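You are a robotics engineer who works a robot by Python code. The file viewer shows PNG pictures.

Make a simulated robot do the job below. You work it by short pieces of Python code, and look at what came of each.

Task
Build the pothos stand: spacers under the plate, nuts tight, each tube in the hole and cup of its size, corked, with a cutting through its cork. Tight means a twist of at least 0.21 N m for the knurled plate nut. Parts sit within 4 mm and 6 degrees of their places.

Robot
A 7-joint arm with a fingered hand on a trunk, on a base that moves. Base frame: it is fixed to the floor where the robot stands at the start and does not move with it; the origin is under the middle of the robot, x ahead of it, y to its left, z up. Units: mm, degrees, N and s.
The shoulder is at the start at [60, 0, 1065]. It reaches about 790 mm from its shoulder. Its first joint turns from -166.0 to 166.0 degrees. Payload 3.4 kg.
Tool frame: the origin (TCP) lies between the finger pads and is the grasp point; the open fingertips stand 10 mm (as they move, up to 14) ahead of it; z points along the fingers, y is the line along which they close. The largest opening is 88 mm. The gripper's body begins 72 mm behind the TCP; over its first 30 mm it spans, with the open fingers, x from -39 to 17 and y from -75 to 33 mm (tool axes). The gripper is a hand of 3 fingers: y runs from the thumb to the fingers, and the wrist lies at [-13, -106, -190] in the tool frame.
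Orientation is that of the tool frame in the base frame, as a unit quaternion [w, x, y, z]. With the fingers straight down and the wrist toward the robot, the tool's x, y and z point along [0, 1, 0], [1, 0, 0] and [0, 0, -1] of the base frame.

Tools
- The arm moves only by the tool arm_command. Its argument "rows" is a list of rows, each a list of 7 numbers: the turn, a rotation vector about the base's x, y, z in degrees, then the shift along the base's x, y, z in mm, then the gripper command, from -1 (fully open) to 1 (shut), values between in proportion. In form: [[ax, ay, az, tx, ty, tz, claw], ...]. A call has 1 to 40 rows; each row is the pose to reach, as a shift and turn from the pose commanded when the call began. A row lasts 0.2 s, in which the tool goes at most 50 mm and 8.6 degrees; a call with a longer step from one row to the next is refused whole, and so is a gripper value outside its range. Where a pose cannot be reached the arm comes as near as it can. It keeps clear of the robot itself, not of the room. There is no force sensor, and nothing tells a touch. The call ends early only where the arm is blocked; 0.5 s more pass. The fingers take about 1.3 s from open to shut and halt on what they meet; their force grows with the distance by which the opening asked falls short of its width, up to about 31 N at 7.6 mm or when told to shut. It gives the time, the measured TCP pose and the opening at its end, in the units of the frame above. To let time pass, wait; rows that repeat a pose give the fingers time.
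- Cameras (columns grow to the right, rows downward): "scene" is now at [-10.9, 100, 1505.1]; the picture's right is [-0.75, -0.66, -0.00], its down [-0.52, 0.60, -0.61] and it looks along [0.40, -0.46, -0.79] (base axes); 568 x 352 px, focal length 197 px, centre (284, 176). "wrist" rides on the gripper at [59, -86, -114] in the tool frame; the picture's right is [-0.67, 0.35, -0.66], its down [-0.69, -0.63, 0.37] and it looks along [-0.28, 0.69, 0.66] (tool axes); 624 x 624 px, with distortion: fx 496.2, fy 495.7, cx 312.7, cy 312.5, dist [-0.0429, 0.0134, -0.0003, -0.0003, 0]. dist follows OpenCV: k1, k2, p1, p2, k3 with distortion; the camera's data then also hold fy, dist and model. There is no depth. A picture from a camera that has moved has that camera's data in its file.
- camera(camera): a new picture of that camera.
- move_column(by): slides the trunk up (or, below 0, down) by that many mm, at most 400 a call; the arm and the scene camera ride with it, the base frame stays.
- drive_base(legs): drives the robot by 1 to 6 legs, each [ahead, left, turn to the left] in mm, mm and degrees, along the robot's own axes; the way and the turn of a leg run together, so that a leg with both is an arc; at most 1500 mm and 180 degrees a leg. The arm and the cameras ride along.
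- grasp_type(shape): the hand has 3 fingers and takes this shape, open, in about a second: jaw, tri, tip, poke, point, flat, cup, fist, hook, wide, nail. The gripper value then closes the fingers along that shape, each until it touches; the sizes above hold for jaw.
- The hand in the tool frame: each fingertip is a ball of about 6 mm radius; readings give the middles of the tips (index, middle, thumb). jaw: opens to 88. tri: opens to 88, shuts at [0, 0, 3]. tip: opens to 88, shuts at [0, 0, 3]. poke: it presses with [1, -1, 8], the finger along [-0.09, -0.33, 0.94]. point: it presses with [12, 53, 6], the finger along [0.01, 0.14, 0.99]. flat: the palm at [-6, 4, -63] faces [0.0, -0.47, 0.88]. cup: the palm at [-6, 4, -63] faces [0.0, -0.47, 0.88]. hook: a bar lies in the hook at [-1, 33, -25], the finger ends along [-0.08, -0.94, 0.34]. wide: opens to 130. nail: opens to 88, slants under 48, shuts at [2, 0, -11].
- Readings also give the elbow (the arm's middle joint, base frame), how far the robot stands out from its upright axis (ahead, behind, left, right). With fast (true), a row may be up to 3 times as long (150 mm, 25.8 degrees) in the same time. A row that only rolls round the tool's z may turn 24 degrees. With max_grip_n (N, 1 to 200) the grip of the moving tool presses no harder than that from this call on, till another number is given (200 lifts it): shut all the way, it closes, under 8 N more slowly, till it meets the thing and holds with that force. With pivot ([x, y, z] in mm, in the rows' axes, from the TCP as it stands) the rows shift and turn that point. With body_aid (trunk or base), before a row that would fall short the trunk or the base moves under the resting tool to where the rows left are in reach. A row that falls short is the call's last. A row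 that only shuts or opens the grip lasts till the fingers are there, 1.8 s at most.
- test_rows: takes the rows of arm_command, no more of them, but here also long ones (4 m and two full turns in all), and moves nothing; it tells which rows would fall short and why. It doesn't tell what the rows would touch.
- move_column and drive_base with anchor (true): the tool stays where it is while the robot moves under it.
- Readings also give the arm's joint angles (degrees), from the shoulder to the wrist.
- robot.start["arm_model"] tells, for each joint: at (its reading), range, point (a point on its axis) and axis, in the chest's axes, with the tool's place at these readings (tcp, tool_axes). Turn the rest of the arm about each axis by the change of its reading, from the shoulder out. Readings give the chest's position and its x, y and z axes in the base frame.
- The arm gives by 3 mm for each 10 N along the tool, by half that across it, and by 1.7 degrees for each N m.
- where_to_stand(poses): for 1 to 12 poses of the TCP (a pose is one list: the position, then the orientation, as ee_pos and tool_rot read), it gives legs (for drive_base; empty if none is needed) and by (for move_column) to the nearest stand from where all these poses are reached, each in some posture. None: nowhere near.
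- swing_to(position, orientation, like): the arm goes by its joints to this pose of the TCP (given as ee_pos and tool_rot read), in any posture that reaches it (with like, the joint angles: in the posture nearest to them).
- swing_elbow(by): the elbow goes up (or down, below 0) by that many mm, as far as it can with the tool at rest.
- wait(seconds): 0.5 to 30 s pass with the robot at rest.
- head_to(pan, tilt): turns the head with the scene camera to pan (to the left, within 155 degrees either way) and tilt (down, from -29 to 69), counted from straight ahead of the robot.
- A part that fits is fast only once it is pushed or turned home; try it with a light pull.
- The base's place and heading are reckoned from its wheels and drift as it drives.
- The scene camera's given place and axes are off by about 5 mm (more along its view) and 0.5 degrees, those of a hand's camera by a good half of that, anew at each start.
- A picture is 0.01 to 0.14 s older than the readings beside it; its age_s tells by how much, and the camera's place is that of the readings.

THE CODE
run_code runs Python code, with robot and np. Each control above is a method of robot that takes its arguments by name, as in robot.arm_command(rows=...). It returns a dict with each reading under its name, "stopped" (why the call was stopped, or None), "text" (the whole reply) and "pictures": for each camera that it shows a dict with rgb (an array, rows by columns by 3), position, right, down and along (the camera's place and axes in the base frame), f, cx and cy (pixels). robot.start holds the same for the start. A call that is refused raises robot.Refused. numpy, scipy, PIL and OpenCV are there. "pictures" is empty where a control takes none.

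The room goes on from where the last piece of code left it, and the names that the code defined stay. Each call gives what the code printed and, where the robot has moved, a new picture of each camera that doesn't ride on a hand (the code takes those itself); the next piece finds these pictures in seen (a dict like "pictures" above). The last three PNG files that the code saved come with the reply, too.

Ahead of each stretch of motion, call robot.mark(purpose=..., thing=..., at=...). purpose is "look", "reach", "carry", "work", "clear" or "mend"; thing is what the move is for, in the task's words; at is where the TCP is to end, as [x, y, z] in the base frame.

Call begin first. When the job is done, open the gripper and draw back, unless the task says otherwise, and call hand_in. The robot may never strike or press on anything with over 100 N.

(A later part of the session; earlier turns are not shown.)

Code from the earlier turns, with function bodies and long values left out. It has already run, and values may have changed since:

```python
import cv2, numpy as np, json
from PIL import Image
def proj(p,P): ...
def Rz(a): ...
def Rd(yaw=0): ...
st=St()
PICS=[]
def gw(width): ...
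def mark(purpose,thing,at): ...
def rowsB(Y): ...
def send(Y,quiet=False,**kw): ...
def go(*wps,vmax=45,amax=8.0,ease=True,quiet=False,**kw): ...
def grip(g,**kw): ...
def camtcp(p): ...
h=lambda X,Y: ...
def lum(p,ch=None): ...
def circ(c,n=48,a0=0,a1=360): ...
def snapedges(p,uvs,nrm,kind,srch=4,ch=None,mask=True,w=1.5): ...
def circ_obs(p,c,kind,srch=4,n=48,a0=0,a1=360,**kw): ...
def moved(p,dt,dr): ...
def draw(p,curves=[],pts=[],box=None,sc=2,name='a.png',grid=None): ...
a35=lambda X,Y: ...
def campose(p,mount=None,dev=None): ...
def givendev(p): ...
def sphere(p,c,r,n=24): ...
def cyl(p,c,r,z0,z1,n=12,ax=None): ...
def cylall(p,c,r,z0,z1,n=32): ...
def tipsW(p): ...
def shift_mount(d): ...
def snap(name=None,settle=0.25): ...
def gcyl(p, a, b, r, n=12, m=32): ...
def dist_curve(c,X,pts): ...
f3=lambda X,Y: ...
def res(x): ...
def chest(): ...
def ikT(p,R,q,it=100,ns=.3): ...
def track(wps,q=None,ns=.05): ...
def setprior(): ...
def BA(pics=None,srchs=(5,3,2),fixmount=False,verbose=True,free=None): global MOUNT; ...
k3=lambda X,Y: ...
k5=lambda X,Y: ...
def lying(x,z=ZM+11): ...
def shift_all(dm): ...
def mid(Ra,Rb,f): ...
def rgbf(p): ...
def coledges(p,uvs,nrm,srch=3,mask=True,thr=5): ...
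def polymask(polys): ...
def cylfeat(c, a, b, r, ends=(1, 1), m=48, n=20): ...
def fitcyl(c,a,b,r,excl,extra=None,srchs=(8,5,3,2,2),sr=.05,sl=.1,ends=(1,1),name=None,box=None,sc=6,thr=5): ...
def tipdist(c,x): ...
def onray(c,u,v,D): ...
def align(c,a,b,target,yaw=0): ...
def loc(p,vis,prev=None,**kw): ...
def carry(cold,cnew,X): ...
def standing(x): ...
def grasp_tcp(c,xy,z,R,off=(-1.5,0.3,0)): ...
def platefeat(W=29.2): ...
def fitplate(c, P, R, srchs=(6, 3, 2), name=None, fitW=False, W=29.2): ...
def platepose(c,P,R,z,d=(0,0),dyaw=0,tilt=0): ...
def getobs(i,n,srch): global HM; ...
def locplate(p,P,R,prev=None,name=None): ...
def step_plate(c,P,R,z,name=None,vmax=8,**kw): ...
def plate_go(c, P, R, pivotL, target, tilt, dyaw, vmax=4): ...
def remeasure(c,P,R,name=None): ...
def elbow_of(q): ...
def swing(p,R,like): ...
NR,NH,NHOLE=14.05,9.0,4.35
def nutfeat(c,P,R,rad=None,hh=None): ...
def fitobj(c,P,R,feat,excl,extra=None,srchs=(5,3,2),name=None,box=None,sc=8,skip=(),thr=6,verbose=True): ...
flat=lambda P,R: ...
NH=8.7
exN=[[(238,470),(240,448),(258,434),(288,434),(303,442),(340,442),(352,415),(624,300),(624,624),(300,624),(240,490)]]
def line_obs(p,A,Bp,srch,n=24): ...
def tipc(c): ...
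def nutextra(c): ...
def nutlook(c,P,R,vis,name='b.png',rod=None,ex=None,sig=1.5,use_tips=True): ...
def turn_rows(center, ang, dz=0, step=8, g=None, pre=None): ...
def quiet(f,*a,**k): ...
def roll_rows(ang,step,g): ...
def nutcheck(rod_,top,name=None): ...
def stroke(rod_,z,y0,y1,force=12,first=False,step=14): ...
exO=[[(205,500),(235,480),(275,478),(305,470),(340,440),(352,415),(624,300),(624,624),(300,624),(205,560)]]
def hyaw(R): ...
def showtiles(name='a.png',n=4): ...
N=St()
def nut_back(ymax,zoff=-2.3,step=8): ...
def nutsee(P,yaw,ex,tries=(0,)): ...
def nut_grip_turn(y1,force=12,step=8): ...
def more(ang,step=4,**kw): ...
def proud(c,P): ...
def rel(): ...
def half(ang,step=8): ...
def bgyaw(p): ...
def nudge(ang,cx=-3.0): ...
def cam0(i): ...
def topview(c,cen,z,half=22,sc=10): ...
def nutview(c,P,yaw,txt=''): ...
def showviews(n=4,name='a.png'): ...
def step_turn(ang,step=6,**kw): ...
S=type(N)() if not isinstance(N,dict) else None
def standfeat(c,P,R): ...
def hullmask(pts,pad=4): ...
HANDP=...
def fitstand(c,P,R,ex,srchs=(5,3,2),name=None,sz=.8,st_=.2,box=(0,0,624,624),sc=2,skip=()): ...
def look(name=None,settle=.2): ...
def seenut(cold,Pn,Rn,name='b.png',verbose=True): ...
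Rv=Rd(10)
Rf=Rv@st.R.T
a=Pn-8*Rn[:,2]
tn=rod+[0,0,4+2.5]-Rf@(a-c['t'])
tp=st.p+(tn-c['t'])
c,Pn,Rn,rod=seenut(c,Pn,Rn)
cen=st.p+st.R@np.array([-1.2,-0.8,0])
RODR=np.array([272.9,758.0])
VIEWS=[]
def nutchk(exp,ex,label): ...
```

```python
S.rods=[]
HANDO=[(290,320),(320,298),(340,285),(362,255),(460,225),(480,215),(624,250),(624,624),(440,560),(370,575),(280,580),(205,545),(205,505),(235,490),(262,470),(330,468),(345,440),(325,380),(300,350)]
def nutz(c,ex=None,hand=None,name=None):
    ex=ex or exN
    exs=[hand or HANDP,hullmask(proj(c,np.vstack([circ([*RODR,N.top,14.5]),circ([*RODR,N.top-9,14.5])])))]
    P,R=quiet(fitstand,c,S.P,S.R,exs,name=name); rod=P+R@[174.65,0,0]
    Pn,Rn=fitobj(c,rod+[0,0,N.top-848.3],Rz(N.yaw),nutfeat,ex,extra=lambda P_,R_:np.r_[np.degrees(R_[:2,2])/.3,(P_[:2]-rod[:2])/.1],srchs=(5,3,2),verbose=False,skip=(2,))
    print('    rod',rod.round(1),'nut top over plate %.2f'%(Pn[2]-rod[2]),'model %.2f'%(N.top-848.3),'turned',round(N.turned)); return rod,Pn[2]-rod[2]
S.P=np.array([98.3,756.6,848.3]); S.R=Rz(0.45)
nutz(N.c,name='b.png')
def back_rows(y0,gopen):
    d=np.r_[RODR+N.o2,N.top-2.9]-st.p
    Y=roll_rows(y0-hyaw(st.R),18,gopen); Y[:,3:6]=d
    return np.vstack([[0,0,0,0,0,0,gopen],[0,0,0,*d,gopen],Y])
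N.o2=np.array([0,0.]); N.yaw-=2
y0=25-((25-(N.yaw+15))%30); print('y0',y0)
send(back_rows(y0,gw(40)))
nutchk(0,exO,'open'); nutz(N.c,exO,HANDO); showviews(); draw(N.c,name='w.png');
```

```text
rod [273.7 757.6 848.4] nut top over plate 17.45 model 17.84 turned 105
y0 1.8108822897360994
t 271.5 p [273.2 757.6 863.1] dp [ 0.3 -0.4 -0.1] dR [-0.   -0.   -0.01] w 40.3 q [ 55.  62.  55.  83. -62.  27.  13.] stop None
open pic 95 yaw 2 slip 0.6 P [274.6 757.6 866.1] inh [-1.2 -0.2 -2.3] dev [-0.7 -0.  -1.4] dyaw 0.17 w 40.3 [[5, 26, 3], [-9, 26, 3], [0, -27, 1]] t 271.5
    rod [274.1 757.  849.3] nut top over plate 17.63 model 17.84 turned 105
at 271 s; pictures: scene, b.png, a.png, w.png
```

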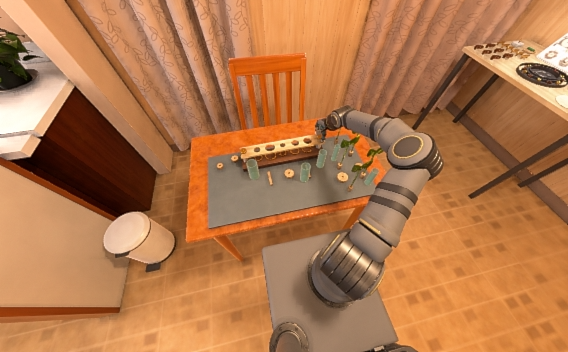

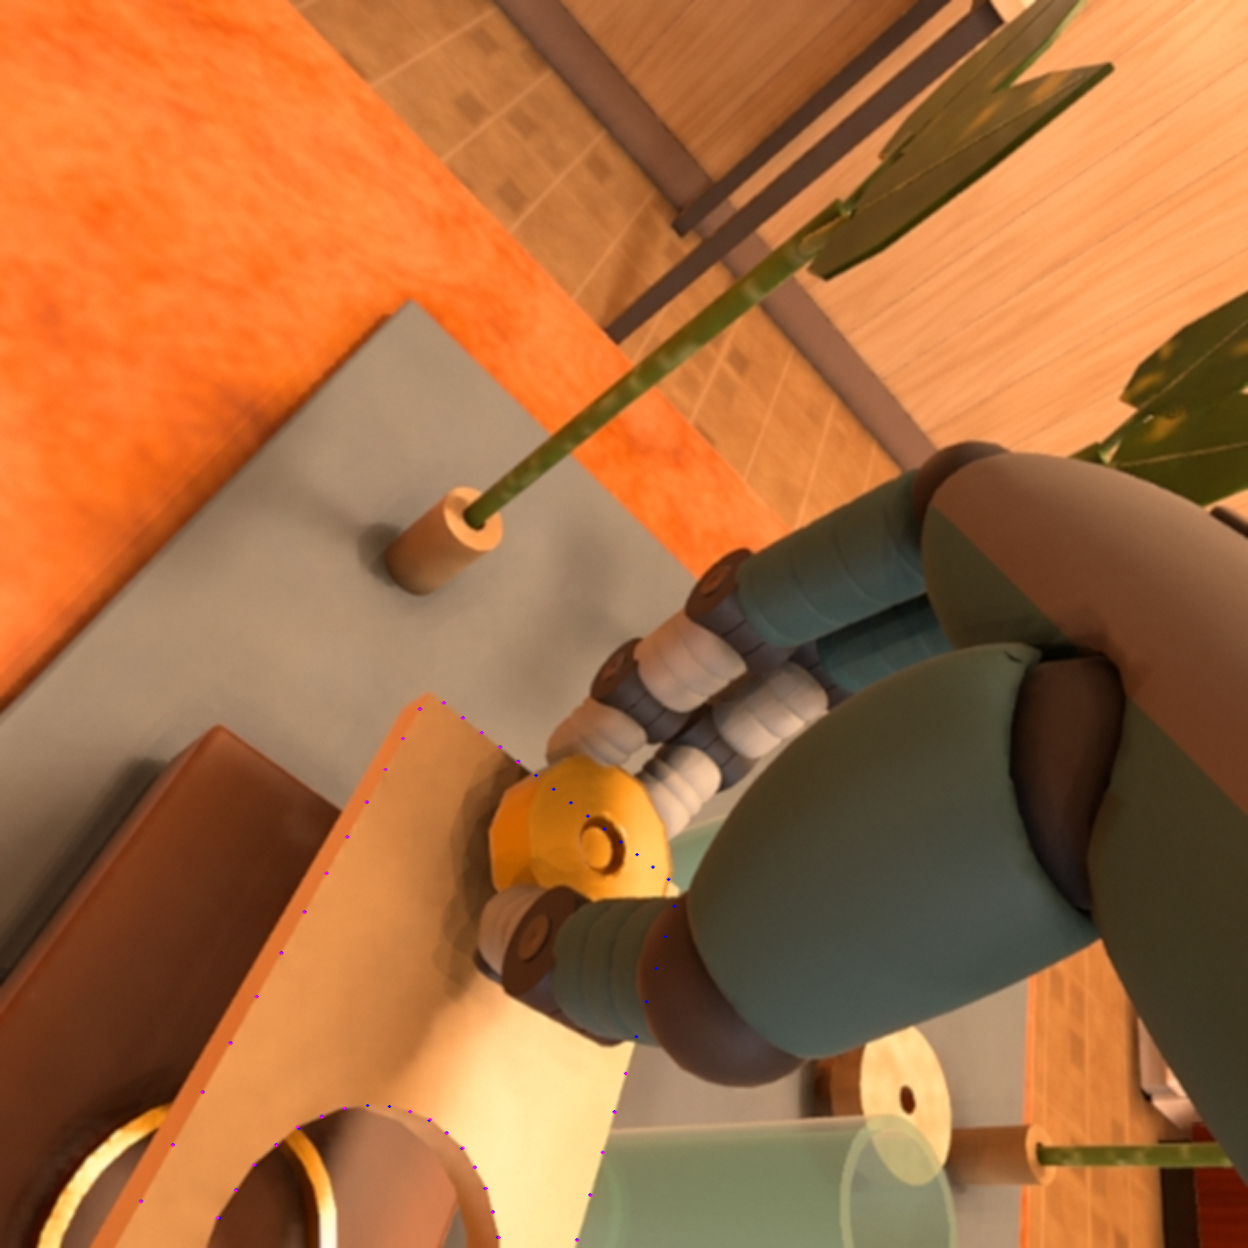

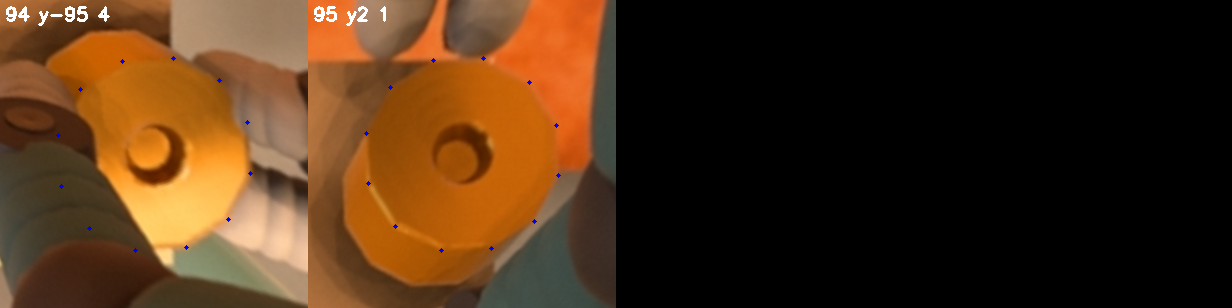

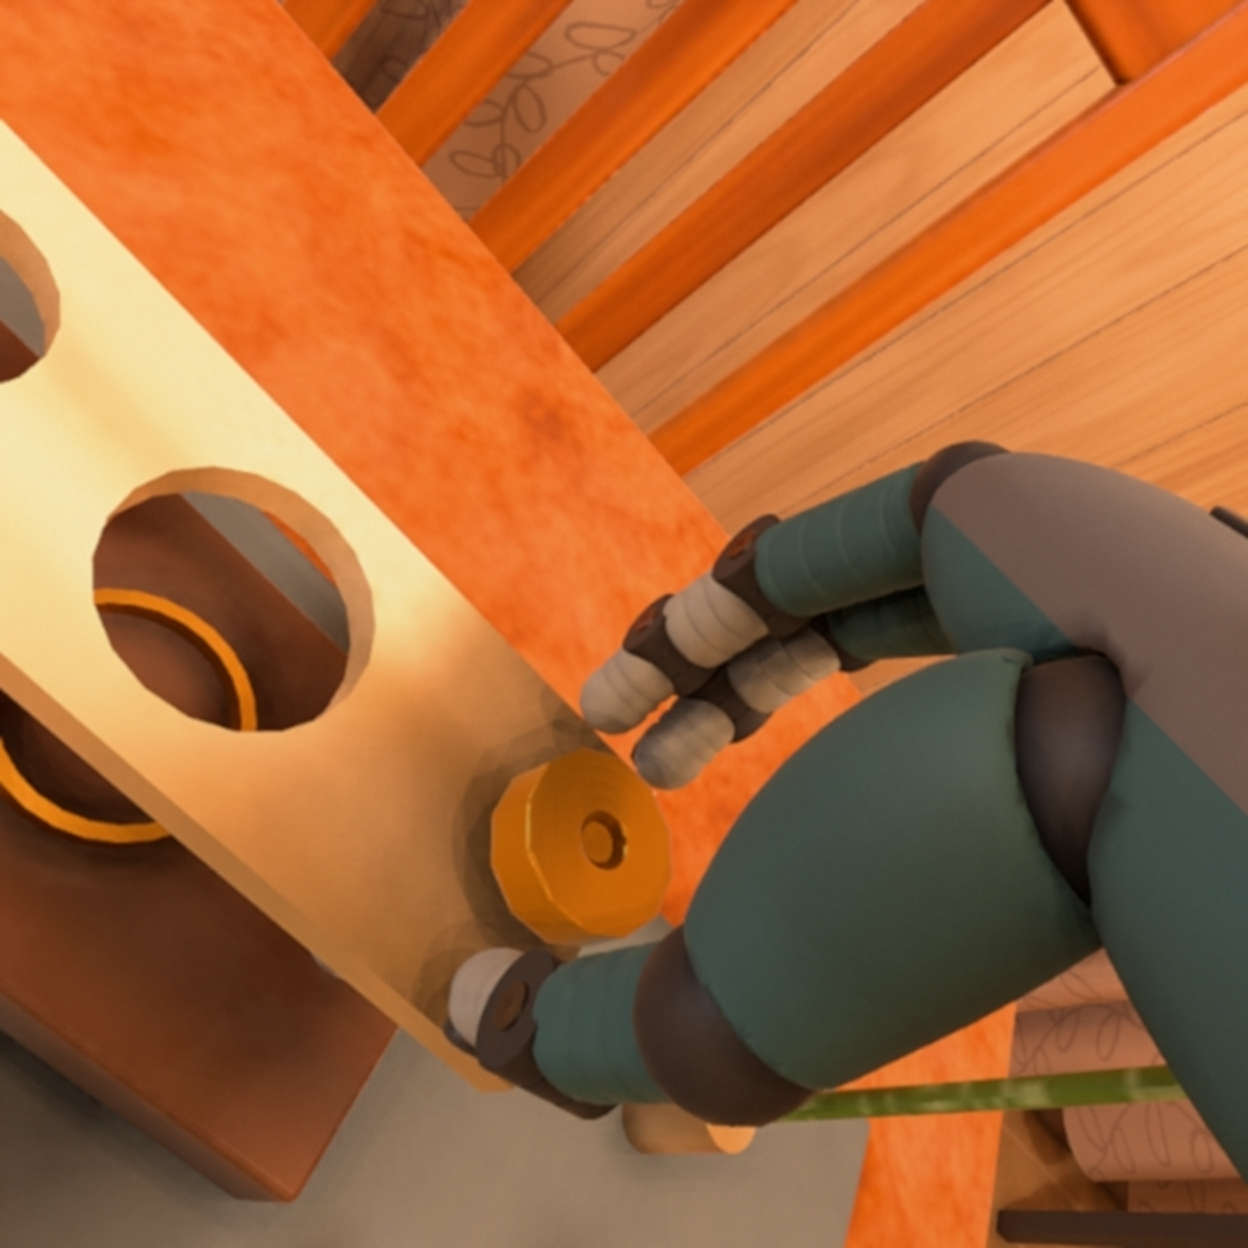

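```python
RODR=np.array([273.6,757.6]); N.P[:2]=RODR; HIST=[]
GL=gw(22.3)
def close_turn_rows(ang,step=10,d=np.zeros(3)):
    Y=roll_rows(ang,step,GL); Y[:,3:6]=d
    return np.vstack([[0,0,0,*d,GL],[0,0,0,*d,GL],Y])
def after_turn(ang):
    N.top+=ang/360*1.25; N.turned-=ang
    d,inh,tp=nutchk(ang,exN,'turn'); rod,hh=nutz(N.c); HIST.append((N.turned,hh,d))
    ok=abs(d)<7 and -3<inh[0]<1.5 and abs(inh[1]+.6)<2 and 17<st.r['grip_width']<25 and np.linalg.norm(rod[:2]-RODR)<2 and not st.r['stopped']
    return ok
def cycle(yend=-95,ymax=26,stroke=None):
    y0=ymax-((ymax-(N.yaw+16))%30); ang=(yend-y0) if stroke is None else -stroke
    Yb=back_rows(y0,gw(40)); last=Yb[-1]
    Yt=close_turn_rows(ang); Yt[:,2]+=last[2]; Yt[:,3:6]+=last[3:6]
    send(np.vstack([Yb,Yt]),quiet=True); return after_turn(ang)
VIEWS=[]
ang=-95-hyaw(st.R); d=np.r_[RODR-st.p[:2],0]
send(close_turn_rows(ang,d=d),quiet=True,max_grip_n=14); ok=after_turn(ang); print(ok)
if ok: ok=cycle(); print(ok)
showviews()
```

```text
turn pic 96 yaw -95 slip -10.0 P [273.9 758.2 865.8] inh [-0.5  0.2 -2.5] dev [ 2.1  0.7 -0.7] dyaw 0.11 w 22.0 [[4, 18, 3], [-10, 17, 4], [0, -19, 4]] t 275.4
    rod [273.9 757.8 848.2] nut top over plate 17.36 model 17.50 turned 202
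False
at 275 s; pictures: scene, a.png
```

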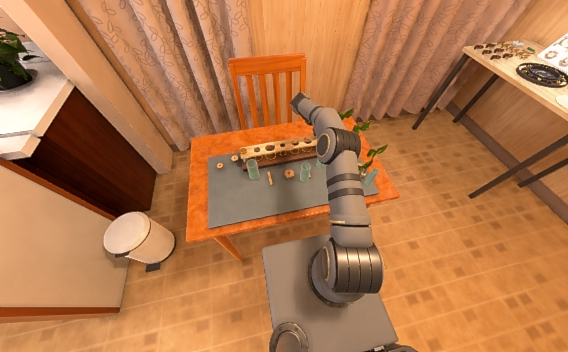

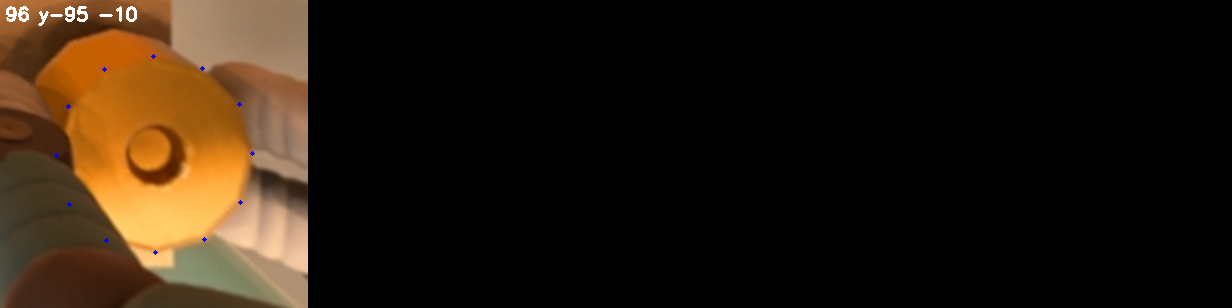

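```python
GL=gw(19.3); N.turned-=20; N.top+=20/360*1.25; N.yaw+=30
VIEWS=[]
for k in range(2):
    ok=cycle(); print(ok)
    if not ok: break
showviews()
```

```text
turn pic 97 yaw -95 slip 7.4 P [274.  758.3 865.5] inh [-0.3  0.5 -2.2] dev [ 1.9  0.3 -1.7] dyaw 0.09 w 19.6 [[5, 16, 4], [-9, 16, 3], [0, -18, 4]] t 282.8
    rod [273.8 758.  848.7] nut top over plate 17.00 model 17.18 turned 293
False
at 283 s; pictures: scene, a.png
```

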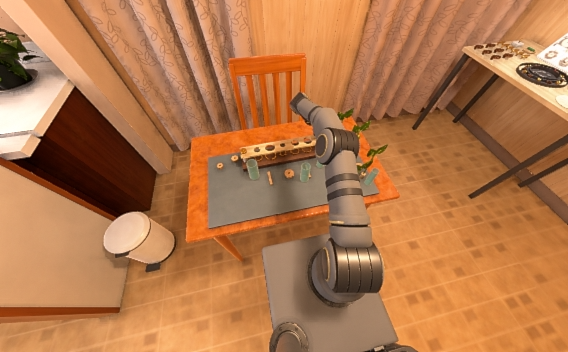

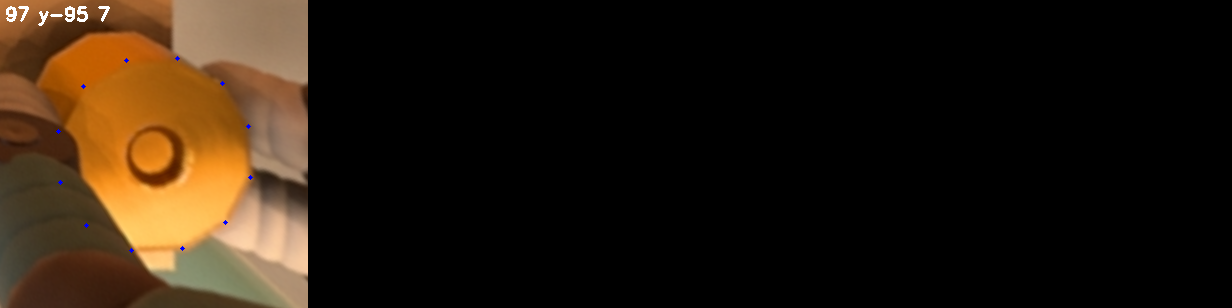

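```python
N.turned-=7; N.top+=7/360*1.25
def after_turn(ang):
    N.top+=ang/360*1.25
    d,inh,tp=nutchk(ang+3,exN,'turn'); d+=3; N.turned-=ang+d; N.top+=d/360*1.25; rod,hh=nutz(N.c); HIST.append((N.turned,hh,d)); N.hh=hh
    ok=-6<d<13 and -3<inh[0]<1.5 and abs(inh[1]+.3)<2 and 16.5<st.r['grip_width']<25 and np.linalg.norm(rod[:2]-RODR)<2 and not st.r['stopped']
    return ok
VIEWS=[]
for k in range(6):
    ok=cycle()
    if not ok: print('stop'); break
showviews()
```

```text
turn pic 98 yaw -95 slip 1.8 P [274.6 757.4 865.2] inh [ 0.2  0.  -3. ] dev [-0.4  1.3  0.2] dyaw -0.01 w 21.8 [[4, 16, 3], [-9, 16, 3], [0, -17, 2]] t 290.1
    rod [274.2 759.5 849.7] nut top over plate 17.86 model 16.88 turned 379
turn pic 99 yaw -95 slip 2.3 P [274.4 757.1 864.9] inh [ 0.5  0.3 -2.4] dev [-1.8  0.2 -1.4] dyaw 0.10 w 20.0 [[6, 17, 3], [-9, 16, 3], [-2, -17, 2]] t 297.3
    rod [271.  760.3 853.2] nut top over plate 16.80 model 16.57 turned 469
stop
at 297 s; pictures: scene, a.png
```

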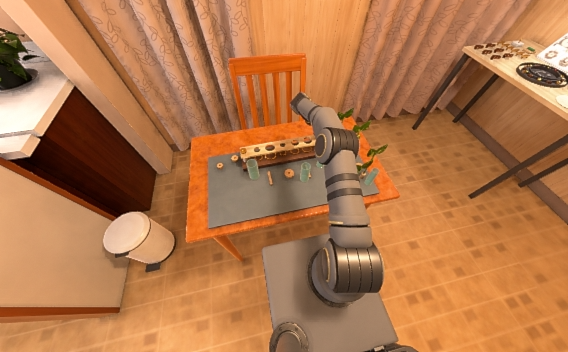

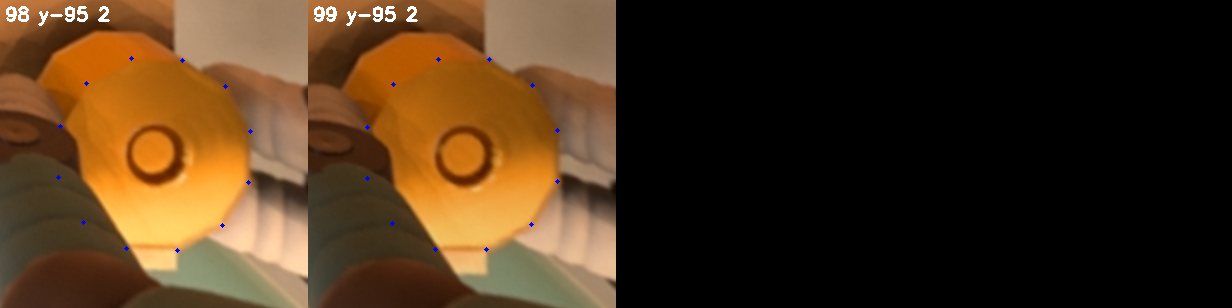

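```python
def nutz(c,ex=None,hand=None,name=None):
    ex=ex or exN
    exs=[hand or HANDP,hullmask(proj(c,np.vstack([circ([*N.Pm[:2],N.top,14.5]),circ([*N.Pm[:2],N.top-9,14.5])])))]
    P0=np.r_[N.Pm[:2],848.3]-S.R@[174.65,0,0]
    P,R=quiet(fitstand,c,P0,S.R,exs,srchs=(3,2,2),name=name); rod=P+R@[174.65,0,0]
    Pn,Rn=fitobj(c,rod+[0,0,N.top-848.3],Rz(N.yaw),nutfeat,ex,extra=lambda P_,R_:np.r_[np.degrees(R_[:2,2])/.3,(P_[:2]-rod[:2])/.1],srchs=(5,3,2),verbose=False,skip=(2,))
    print('    rod',rod.round(1),'yaw %.2f'%np.degrees(np.arctan2(R[1,0],R[0,0])),'nut top over plate %.2f'%(Pn[2]-rod[2]),'model %.2f'%(N.top-848.3),'turned',round(N.turned)); return rod,Pn[2]-rod[2]
nutz(N.c,name='b.png')
print(robot.test_rows(rows=rowsB(np.array([[0,0,-5,0,0,0,st.g]])))['text'])
```

```text
rod [274.3 756.8 848.7] yaw 0.26 nut top over plate 16.40 model 16.57 turned 469
every row is in reach
fingertips at the last pose, as now bent (base frame): [[590.0, -561.0, 859.0], [579.0, -551.0, 859.0], [603.0, -528.0, 860.0]]
at 297 s; pictures: scene, b.png
```

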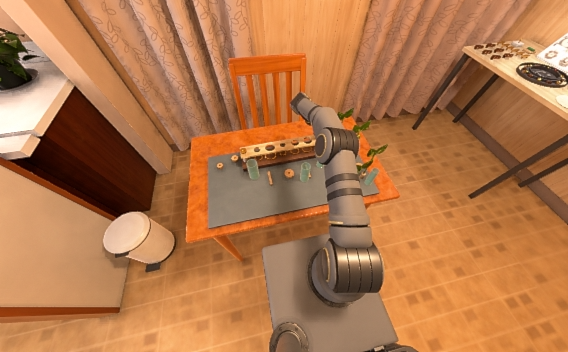

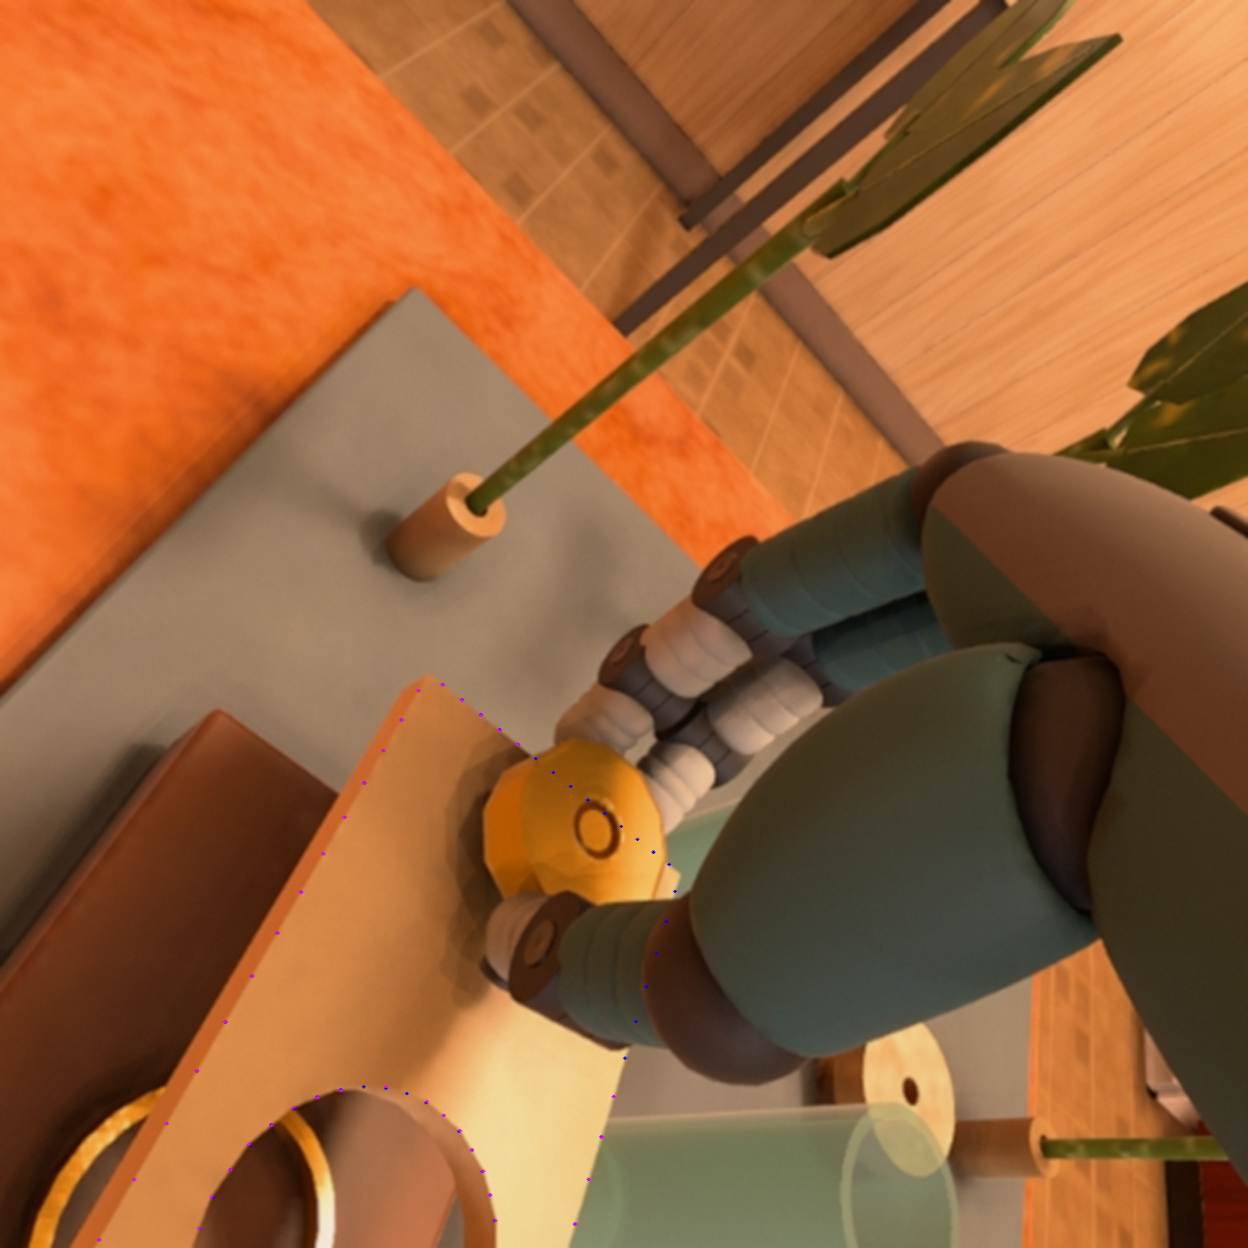

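```python
RODR=np.array([274.0,757.2]); N.P[:2]=RODR; N.top-=0.15; S.R=Rz(.3)
VIEWS=[]
for k in range(6):
    ok=cycle(yend=-98,ymax=28.5)
    if not ok: print('stop'); break
showviews()
```

```text
turn pic 100 yaw -98 slip 0.9 P [274.6 757.6 864.4] inh [ 0.4  0.1 -2.9] dev [-0.3  0.9 -1.1] dyaw 0.25 w 20.3 [[5, 16, 4], [-9, 16, 3], [1, -17, 2]] t 304.6
    rod [274.4 757.4 848.8] yaw 0.30 nut top over plate 16.06 model 16.10 turned 563
turn pic 101 yaw -98 slip 4.9 P [273.9 757.2 864. ] inh [-0.5  0.1 -2.4] dev [ 0.5 -0.7 -0.9] dyaw -0.15 w 20.7 [[5, 16, 3], [-10, 16, 3], [1, -17, 2]] t 312.6
    rod [273.9 756.9 848.4] yaw 0.25 nut top over plate 15.64 model 15.69 turned 679
turn pic 102 yaw -98 slip 2.6 P [274.7 756.8 863.7] inh [-0.5  0.2 -2.6] dev [ 0.6  0.9 -1.2] dyaw -0.22 w 21.5 [[5, 16, 3], [-10, 16, 3], [1, -17, 2]] t 319.7
    rod [274.5 756.6 848.6] yaw 0.13 nut top over plate 15.38 model 15.37 turned 771
turn pic 103 yaw -98 slip -12.8 P [274.6 756.7 863.2] inh [-0.6 -0.  -1.5] dev [ 0.1  1.2 -2. ] dyaw -0.08 w 19.9 [[5, 15, 4], [-10, 16, 3], [0, -18, 4]] t 327.7
    rod [274.4 756.5 848.4] yaw 0.14 nut top over plate 14.93 model 14.90 turned 907
stop
at 328 s; pictures: scene, a.png
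```

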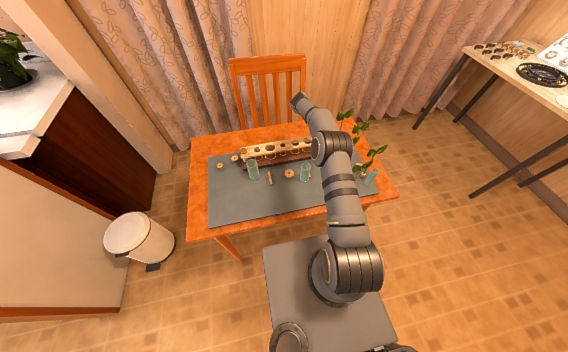

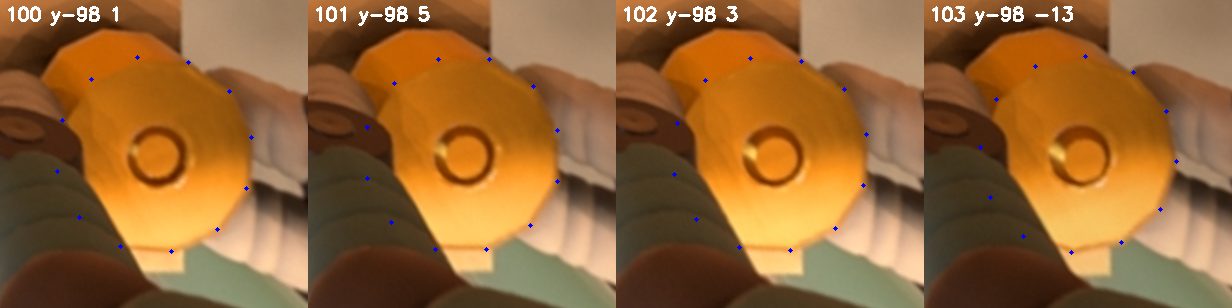

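```python
def nutyaw(c,P,ex):
    M=polymask(ex); I=rgbf(PICS[c['i']]); out=[]
    for y in np.arange(0,30,1.):
        R=Rz(y); X=[];T=[];o=(c['position']-P)@R
        for k in range(12):
            a0,a1=np.radians([30*k,30*k+30]); A=NR*np.array([np.cos(a0),np.sin(a0),0]); Bq=NR*np.array([np.cos(a1),np.sin(a1),0]); n=(A+Bq)/np.linalg.norm(A+Bq); facing=(o-A)@n/np.linalg.norm(o-A)
            t=np.linspace(.1,.9,7)[:,None]; d=(Bq-A)/np.linalg.norm(Bq-A)
            if facing<0: X.append(A+(Bq-A)*t); T.append(np.tile(d,(7,1)))
            elif facing>.08: X.append(A+(Bq-A)*t-[0,0,NH]); T.append(np.tile(d,(7,1)))
        X=P+np.vstack(X)@R.T; T=np.vstack(T)@R.T; q=proj(c,X); t=proj(c,X+.1*T)-q; t/=np.linalg.norm(t,axis=1)[:,None]; Nn=np.c_[t[:,1],-t[:,0]]
        E,ok,bb=coledges(c,q,Nn,2.5,mask=False,thr=8); qi=q.round().astype(int); ok&=M[qi[:,1],qi[:,0]]==0
        e=((E-q)*Nn).sum(1)[ok]; A_=np.c_[Nn[ok],np.ones(ok.sum())]; w=np.ones(len(e))
        for it in range(5):
            x=np.linalg.lstsq(A_*w[:,None],e*w,rcond=None)[0]; r_=e-A_@x; w=1/np.sqrt(np.sqrt(1+(r_/.15)**2))
        out.append(np.mean(np.minimum(np.abs(r_),.6)))
    out=np.array(out); o3=(out+np.roll(out,1)+np.roll(out,-1))/3
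    return float(o3.argmin()),o3.min().round(2),o3.max().round(2)
for i,top,P in [(96,865.8,(273.9,758.2)),(97,865.5,(274,758.3)),(98,865.2,(274.6,757.4)),(99,864.9,(274.4,757.1)),(100,864.4,(274.6,757.6)),(101,864,(273.9,757.2)),(102,863.7,(274.7,756.8)),(103,863.3,(274.6,756.7))]:
    print(i,nutyaw(cam0(i),np.r_[P,top],exN))
for i in (82,83,84,85): print(i,nutyaw(cam0(i),np.r_[-76.3,755.3,860.3] if i>82 else np.r_[-76.8,755,860.7],exN))
print(N.yaw%30)
```

```text
96 (1.0, np.float64(0.2), np.float64(0.47))
97 (18.0, np.float64(0.22), np.float64(0.48))
98 (13.0, np.float64(0.19), np.float64(0.46))
99 (14.0, np.float64(0.25), np.float64(0.47))
100 (10.0, np.float64(0.23), np.float64(0.49))
101 (14.0, np.float64(0.24), np.float64(0.43))
102 (11.0, np.float64(0.23), np.float64(0.44))
103 (26.0, np.float64(0.25), np.float64(0.47))
82 (1.0, np.float64(0.33), np.float64(0.46))
83 (0.0, np.float64(0.2), np.float64(0.45))
84 (29.0, np.float64(0.21), np.float64(0.47))
85 (26.0, np.float64(0.24), np.float64(0.43))
26.198059107110304
at 328 s; pictures: none, as the robot has not moved
```

```python
N.turned-=30; N.top+=30/360*1.25; RODR=np.array([274.2,756.9]); N.P[:2]=RODR; S.R=Rz(.15)
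def after_turn(ang):
    N.top+=ang/360*1.25; h0=N.hh
    d,inh,tp=nutchk(ang+8,exN,'turn'); d+=8; N.turned-=ang+d; N.top+=d/360*1.25; rod,hh=nutz(N.c); HIST.append((N.turned,hh,d)); N.hh=hh
    return h0-hh>.17 and -3<inh[0]<1.5 and abs(inh[1]+.3)<2 and 16.5<st.r['grip_width']<25 and np.linalg.norm(rod[:2]-RODR)<2 and not st.r['stopped']
VIEWS=[]
for k in range(6):
    ok=cycle(yend=-99,ymax=29)
    if not ok: print('stop'); break
    if min(N.hh,N.top-848.3)<13.1: break
showviews()
```

```text
turn pic 104 yaw -99 slip 9.8 P [273.9 757.6 862.9] inh [-0.4 -0.  -2. ] dev [ 2.3 -0.4 -0.1] dyaw 0.27 w 21.0 [[5, 16, 3], [-10, 15, 3], [0, -18, 2]] t 335.4
    rod [273.7 757.4 848.5] yaw 0.08 nut top over plate 14.60 model 14.68 turned 970
turn pic 105 yaw -99 slip -8.6 P [274.2 756.9 862.6] inh [-0.4  0.  -2.3] dev [0.5 0.6 0. ] dyaw 0.15 w 21.3 [[6, 16, 3], [-9, 17, 3], [0, -16, 3]] t 342.8
    rod [274.1 756.5 848.5] yaw 0.05 nut top over plate 14.33 model 14.31 turned 1078
turn pic 106 yaw -99 slip -3.4 P [274.7 757.7 862.2] inh [ 0.5  0.7 -2. ] dev [ 1.1  0.1 -1.2] dyaw -0.02 w 21.5 [[5, 17, 2], [-10, 15, 3], [0, -16, 3]] t 350.5
    rod [274.5 757.5 848.7] yaw 0.20 nut top over plate 13.89 model 13.91 turned 1193
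turn pic 107 yaw -99 slip 0.2 P [274.  756.5 861.8] inh [-0.9  0.3 -2.6] dev [-0.  -0.2 -0.2] dyaw 0.19 w 21.3 [[4, 17, 4], [-9, 16, 3], [0, -16, 3]] t 358.5
    rod [274.  756.4 848.4] yaw 0.16 nut top over plate 13.71 model 13.50 turned 1310
turn pic 108 yaw -99 slip -10.1 P [274.3 756.6 861.5] inh [ 0.6  0.2 -2.4] dev [-0.8  1.2 -1.5] dyaw -0.02 w 21.3 [[5, 16, 3], [-10, 15, 3], [0, -18, 1]] t 366.7
    rod [274.  756.9 848.9] yaw 0.23 nut top over plate 13.42 model 13.15 turned 1410
turn pic 109 yaw -99 slip 14.4 P [273.4 757.1 861. ] inh [ 1.1 -0.3 -1.9] dev [-1.9  0.2 -0.9] dyaw 0.32 w 21.1 [[5, 16, 3], [-9, 14, 2], [0, -17, 2]] t 375.4
    rod [273.5 757.1 847.9] yaw 0.25 nut top over plate 12.93 model 12.82 turned 1505
at 375 s; pictures: scene, a.png
```

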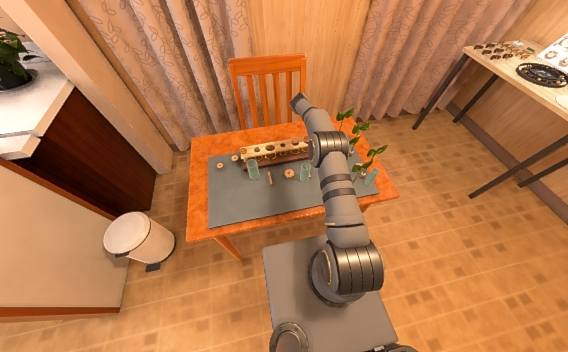

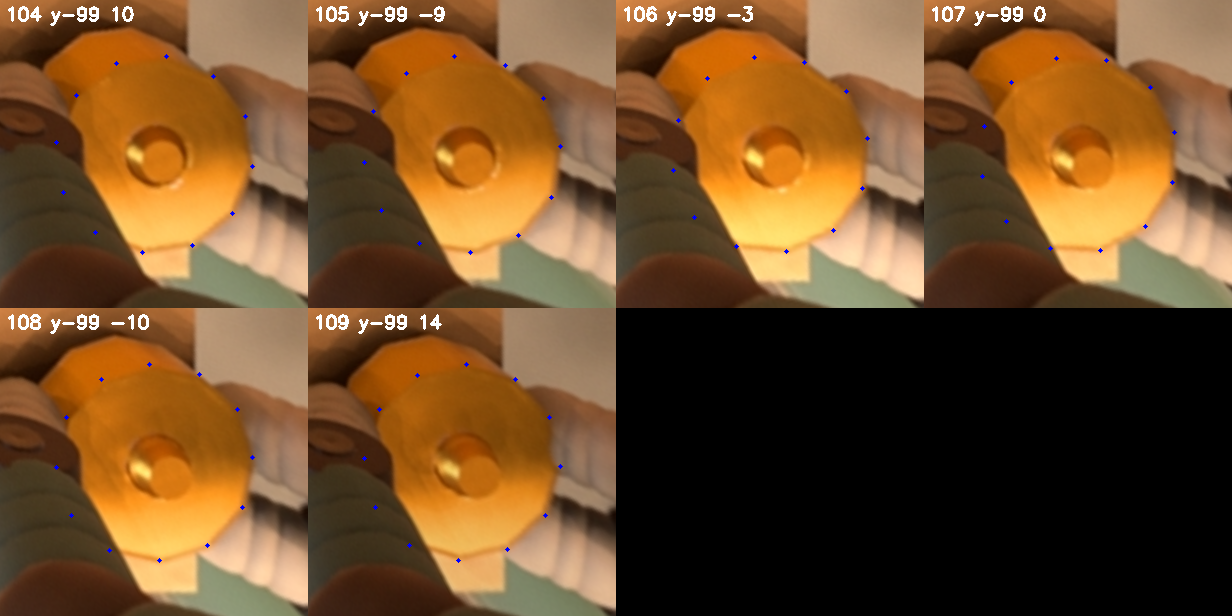

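```python
def rodfit(c,P,name=None):
    # nut's hole rim and the rod's top disc, both on the same upright axis
    def edge(z,r_,a0,a1,xy,srch=2):
        X=circ([xy[0],xy[1],z,r_],24,a0,a1); q=proj(c,X); t=np.gradient(q,axis=0); t/=np.linalg.norm(t,axis=1)[:,None]; Nn=np.c_[t[:,1],-t[:,0]]
        E,ok,bb=coledges(c,q,Nn,srch,mask=False,thr=5); return E,ok,Nn
    return edge
ims=[]
for i,P in [(106,(274.7,757.7,862.2)),(107,(274,756.5,861.8)),(108,(274.3,756.6,861.5)),(109,(273.4,757.1,861.0)),(87,(-76.2,755.6,860.0)),(80,(-76.7,755.5,860.7)),(68,None),(66,None)]:
    c=cam0(i)
    if P is None: P,_=quiet(fitobj,c,np.array([-84.3,765,860.4]),Rz(0),nutfeat,exN,extra=lambda P_,R_:np.r_[np.degrees(R_[:2,2])/.3,(P_[2]-860.4)/.1],srchs=(8,5,3,2),skip=(2,))
    d=np.array(P[:2])-c['position'][:2]; a=np.arctan2(d[1],d[0]); e1=np.array([np.cos(a),np.sin(a),0]); e2=np.array([-np.sin(a),np.cos(a),0])
    xs=np.arange(-7,9,.05); ys=np.arange(-6,6,.05); U,V=np.meshgrid(xs,-ys); W=np.array(P)+U.reshape(-1,1)*e1+V.reshape(-1,1)*e2
    q=proj(c,W).reshape(*U.shape,2).astype(np.float32); im=cv2.remap(c['rgb'],q[...,0],q[...,1],cv2.INTER_CUBIC).copy()
    for x in range(-6,9): cv2.line(im,(int((x+7)*20),0),(int((x+7)*20),10 if x else 20),(255,255,255),1)
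    cv2.putText(im,'%d'%i,(5,230),0,.6,(255,255,255),2); ims.append(im); print(i,np.linalg.norm(d)/(c['position'][2]-P[2]))
Image.fromarray(np.hstack([np.vstack(ims[:4]),np.vstack(ims[4:])])).save('a.png')
S_rods=S.rods
for i,P,ex,hand in [(87,(-76.2,755.6),exO,HANDO),(80,(-76.7,755.5),exO,HANDO),(82,(-76.8,755),exO,HANDO),(85,(-76.1,755.5),exN,HANDP)]:
    c=cam0(i); exs=[hand,hullmask(proj(c,np.vstack([circ([*P,860.3,14.5]),circ([*P,851,14.5])])))]
    Pp,R=quiet(fitstand,c,np.r_[P,848.3]+[174.65,1.3,0],Rz(.45),exs,srchs=(4,3,2),name='b.png' if i==87 else None); rod=Pp+R@[-174.65,0,0]
    Pn,Rn=fitobj(c,rod+[0,0,12],Rz(27 if i>84 else 29.5),nutfeat,ex,extra=lambda P_,R_:np.r_[np.degrees(R_[:2,2])/.3,(P_[:2]-rod[:2])/.1],srchs=(5,3,2),verbose=False,skip=(2,)); print(i,rod.round(1),Pn[2]-rod[2])
```

```text
106 0.9155112987609062
107 0.9250966533053449
108 0.9141300741294845
109 0.9069603343952649
87 0.9225543833221208
80 0.941822968891755
68 0.926447514359186
66 0.9235230992383806
87 [-76.5 755.6 847.7] 12.412647297943522
80 [-77.5 754.9 849.3] 12.503720831652231
82 [-77.3 755.  848.3] 12.387054752526979
85 [-76.5 755.5 848.5] 12.259938353309963
at 375 s; pictures: a.png, b.png
```

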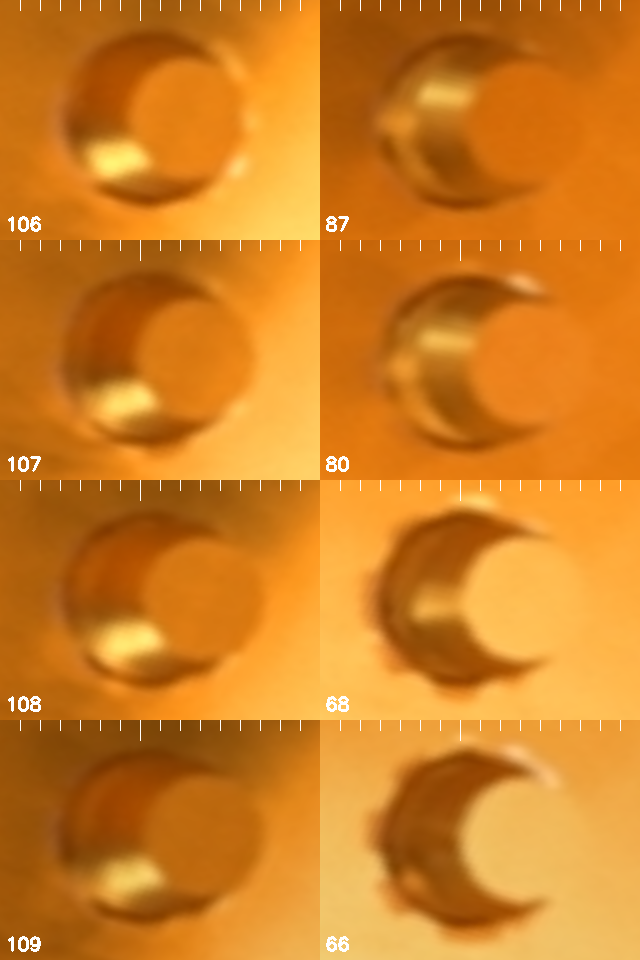

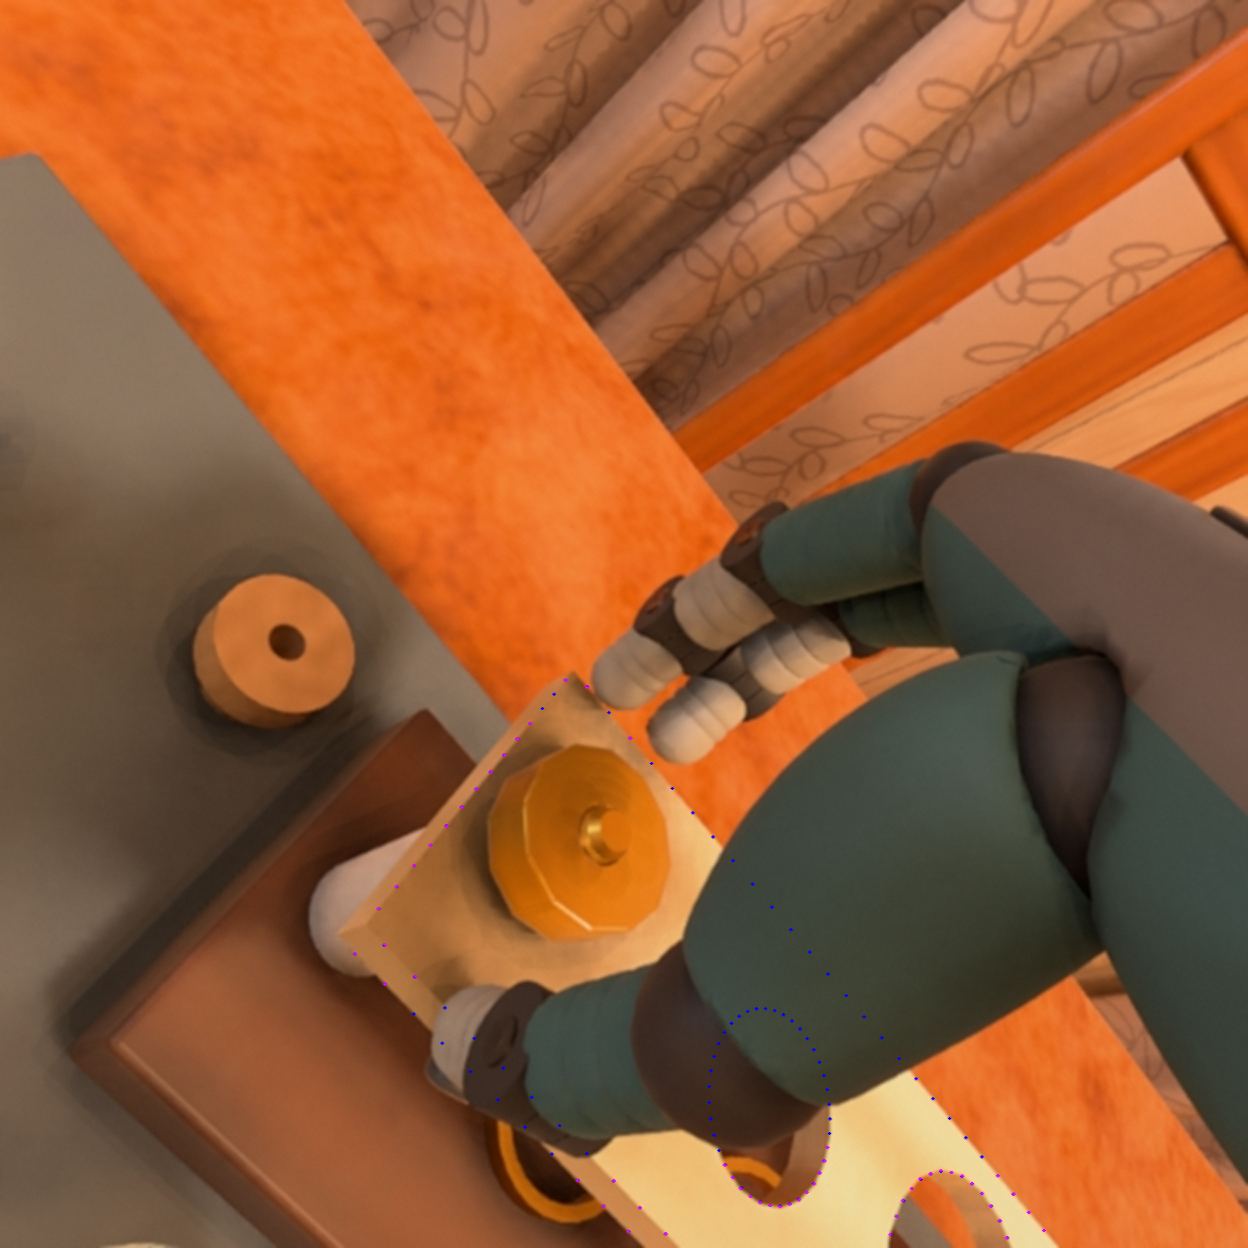

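```python
N.yaw=nutyaw(N.c,N.Pm,exN)[0]; print(N.yaw)
y0=24-((24-(N.yaw+16))%30); print(y0)
RODR=np.array([274.0,757.0]); N.o2=(-Rd(y0)@np.array([0.9,-0.4,0]))[:2]; N.top=861.0
send(back_rows(y0,gw(40)))
VIEWS=[]; nutchk(0,exO,'open'); nutz(N.c,exO,HANDO); print(nutyaw(N.c,N.Pm,exO)); showviews()
```

```text
27.0
13.0
t 379.0 p [275.3 755.8 859.3] dp [ 0.5 -1.7  1.2] dR [-0.06 -0.36  0.01] w 39.9 q [ 58.  67.  59.  78. -52.  31. -11.] stop None
open pic 110 yaw 13 slip 0.7 P [274.6 757.2 861. ] inh [ 0.8  0.3 -2.5] dev [-1.2  0.3 -1. ] dyaw -0.06 w 39.9 [[5, 26, 4], [-9, 26, 3], [0, -27, 2]] t 379.0
    rod [273.7 756.5 849.5] yaw 0.08 nut top over plate 13.00 model 12.70 turned 1505
(28.0, np.float64(0.29), np.float64(0.44))
at 379 s; pictures: scene, a.png
```

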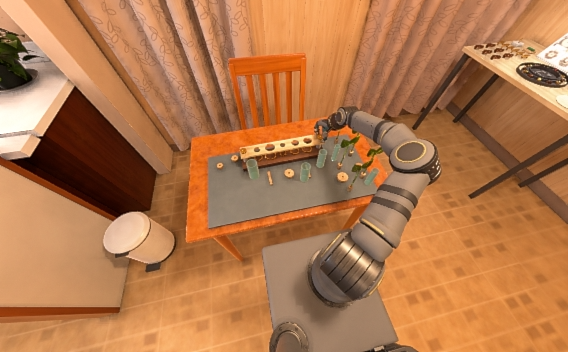

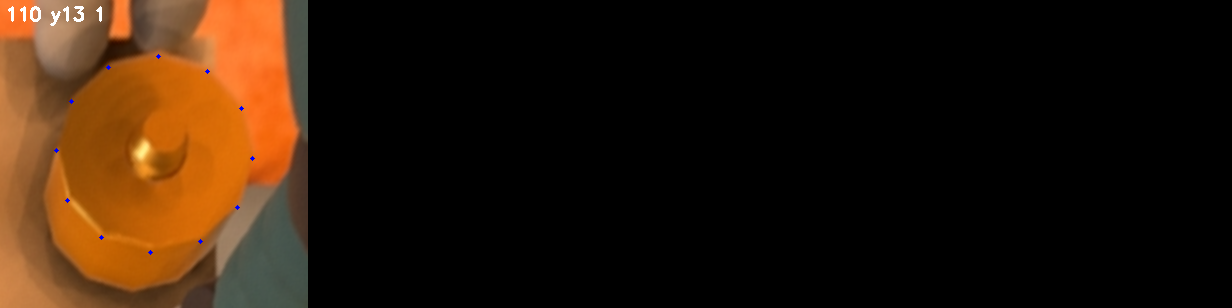

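```python
N.cen=st.p+st.R@np.array([0.0,0.2,0])
r=grip(1,max_grip_n=20,quiet=True); print(r['grip_width'],r['fingertips'])
if 14<r['grip_width']<24:
    for k in range(5):
        d,inh,tp=step_turn(-20,step=8)
        if d>-11 or not(-2.8<inh[0]<2.6) or tp[:2,1].min()<11: break
showviews()
```

```text
12.7 [[5.3, 14.6, 3.9], [-8.9, 9.2, 3.6], [0.2, -15.5, 3.1]]
at 380 s; pictures: scene, a.png
```

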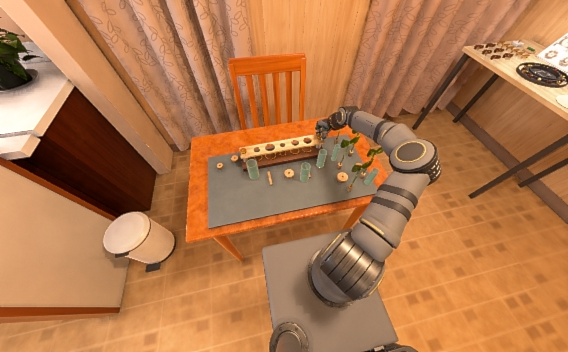

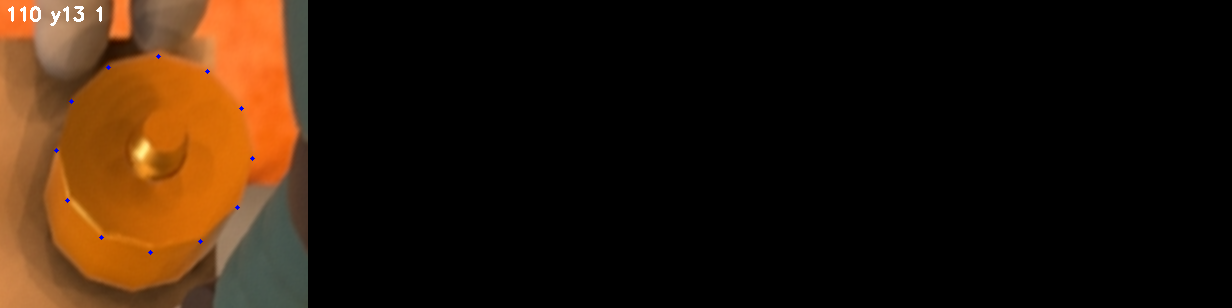

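```python
nutchk(0,exN,'grip'); draw(N.c,box=(200,320,400,520),sc=6,name='b.png'); showviews()
```

```text
grip pic 111 yaw 13 slip 10.5 P [273.7 757.6 861. ] inh [ 2.5  0.3 -1.4] dev [-2.   0.3 -2.6] dyaw -0.13 w 12.7 [[5, 15, 4], [-9, 9, 4], [0, -16, 3]] t 380.4
at 380 s; pictures: b.png, a.png
```

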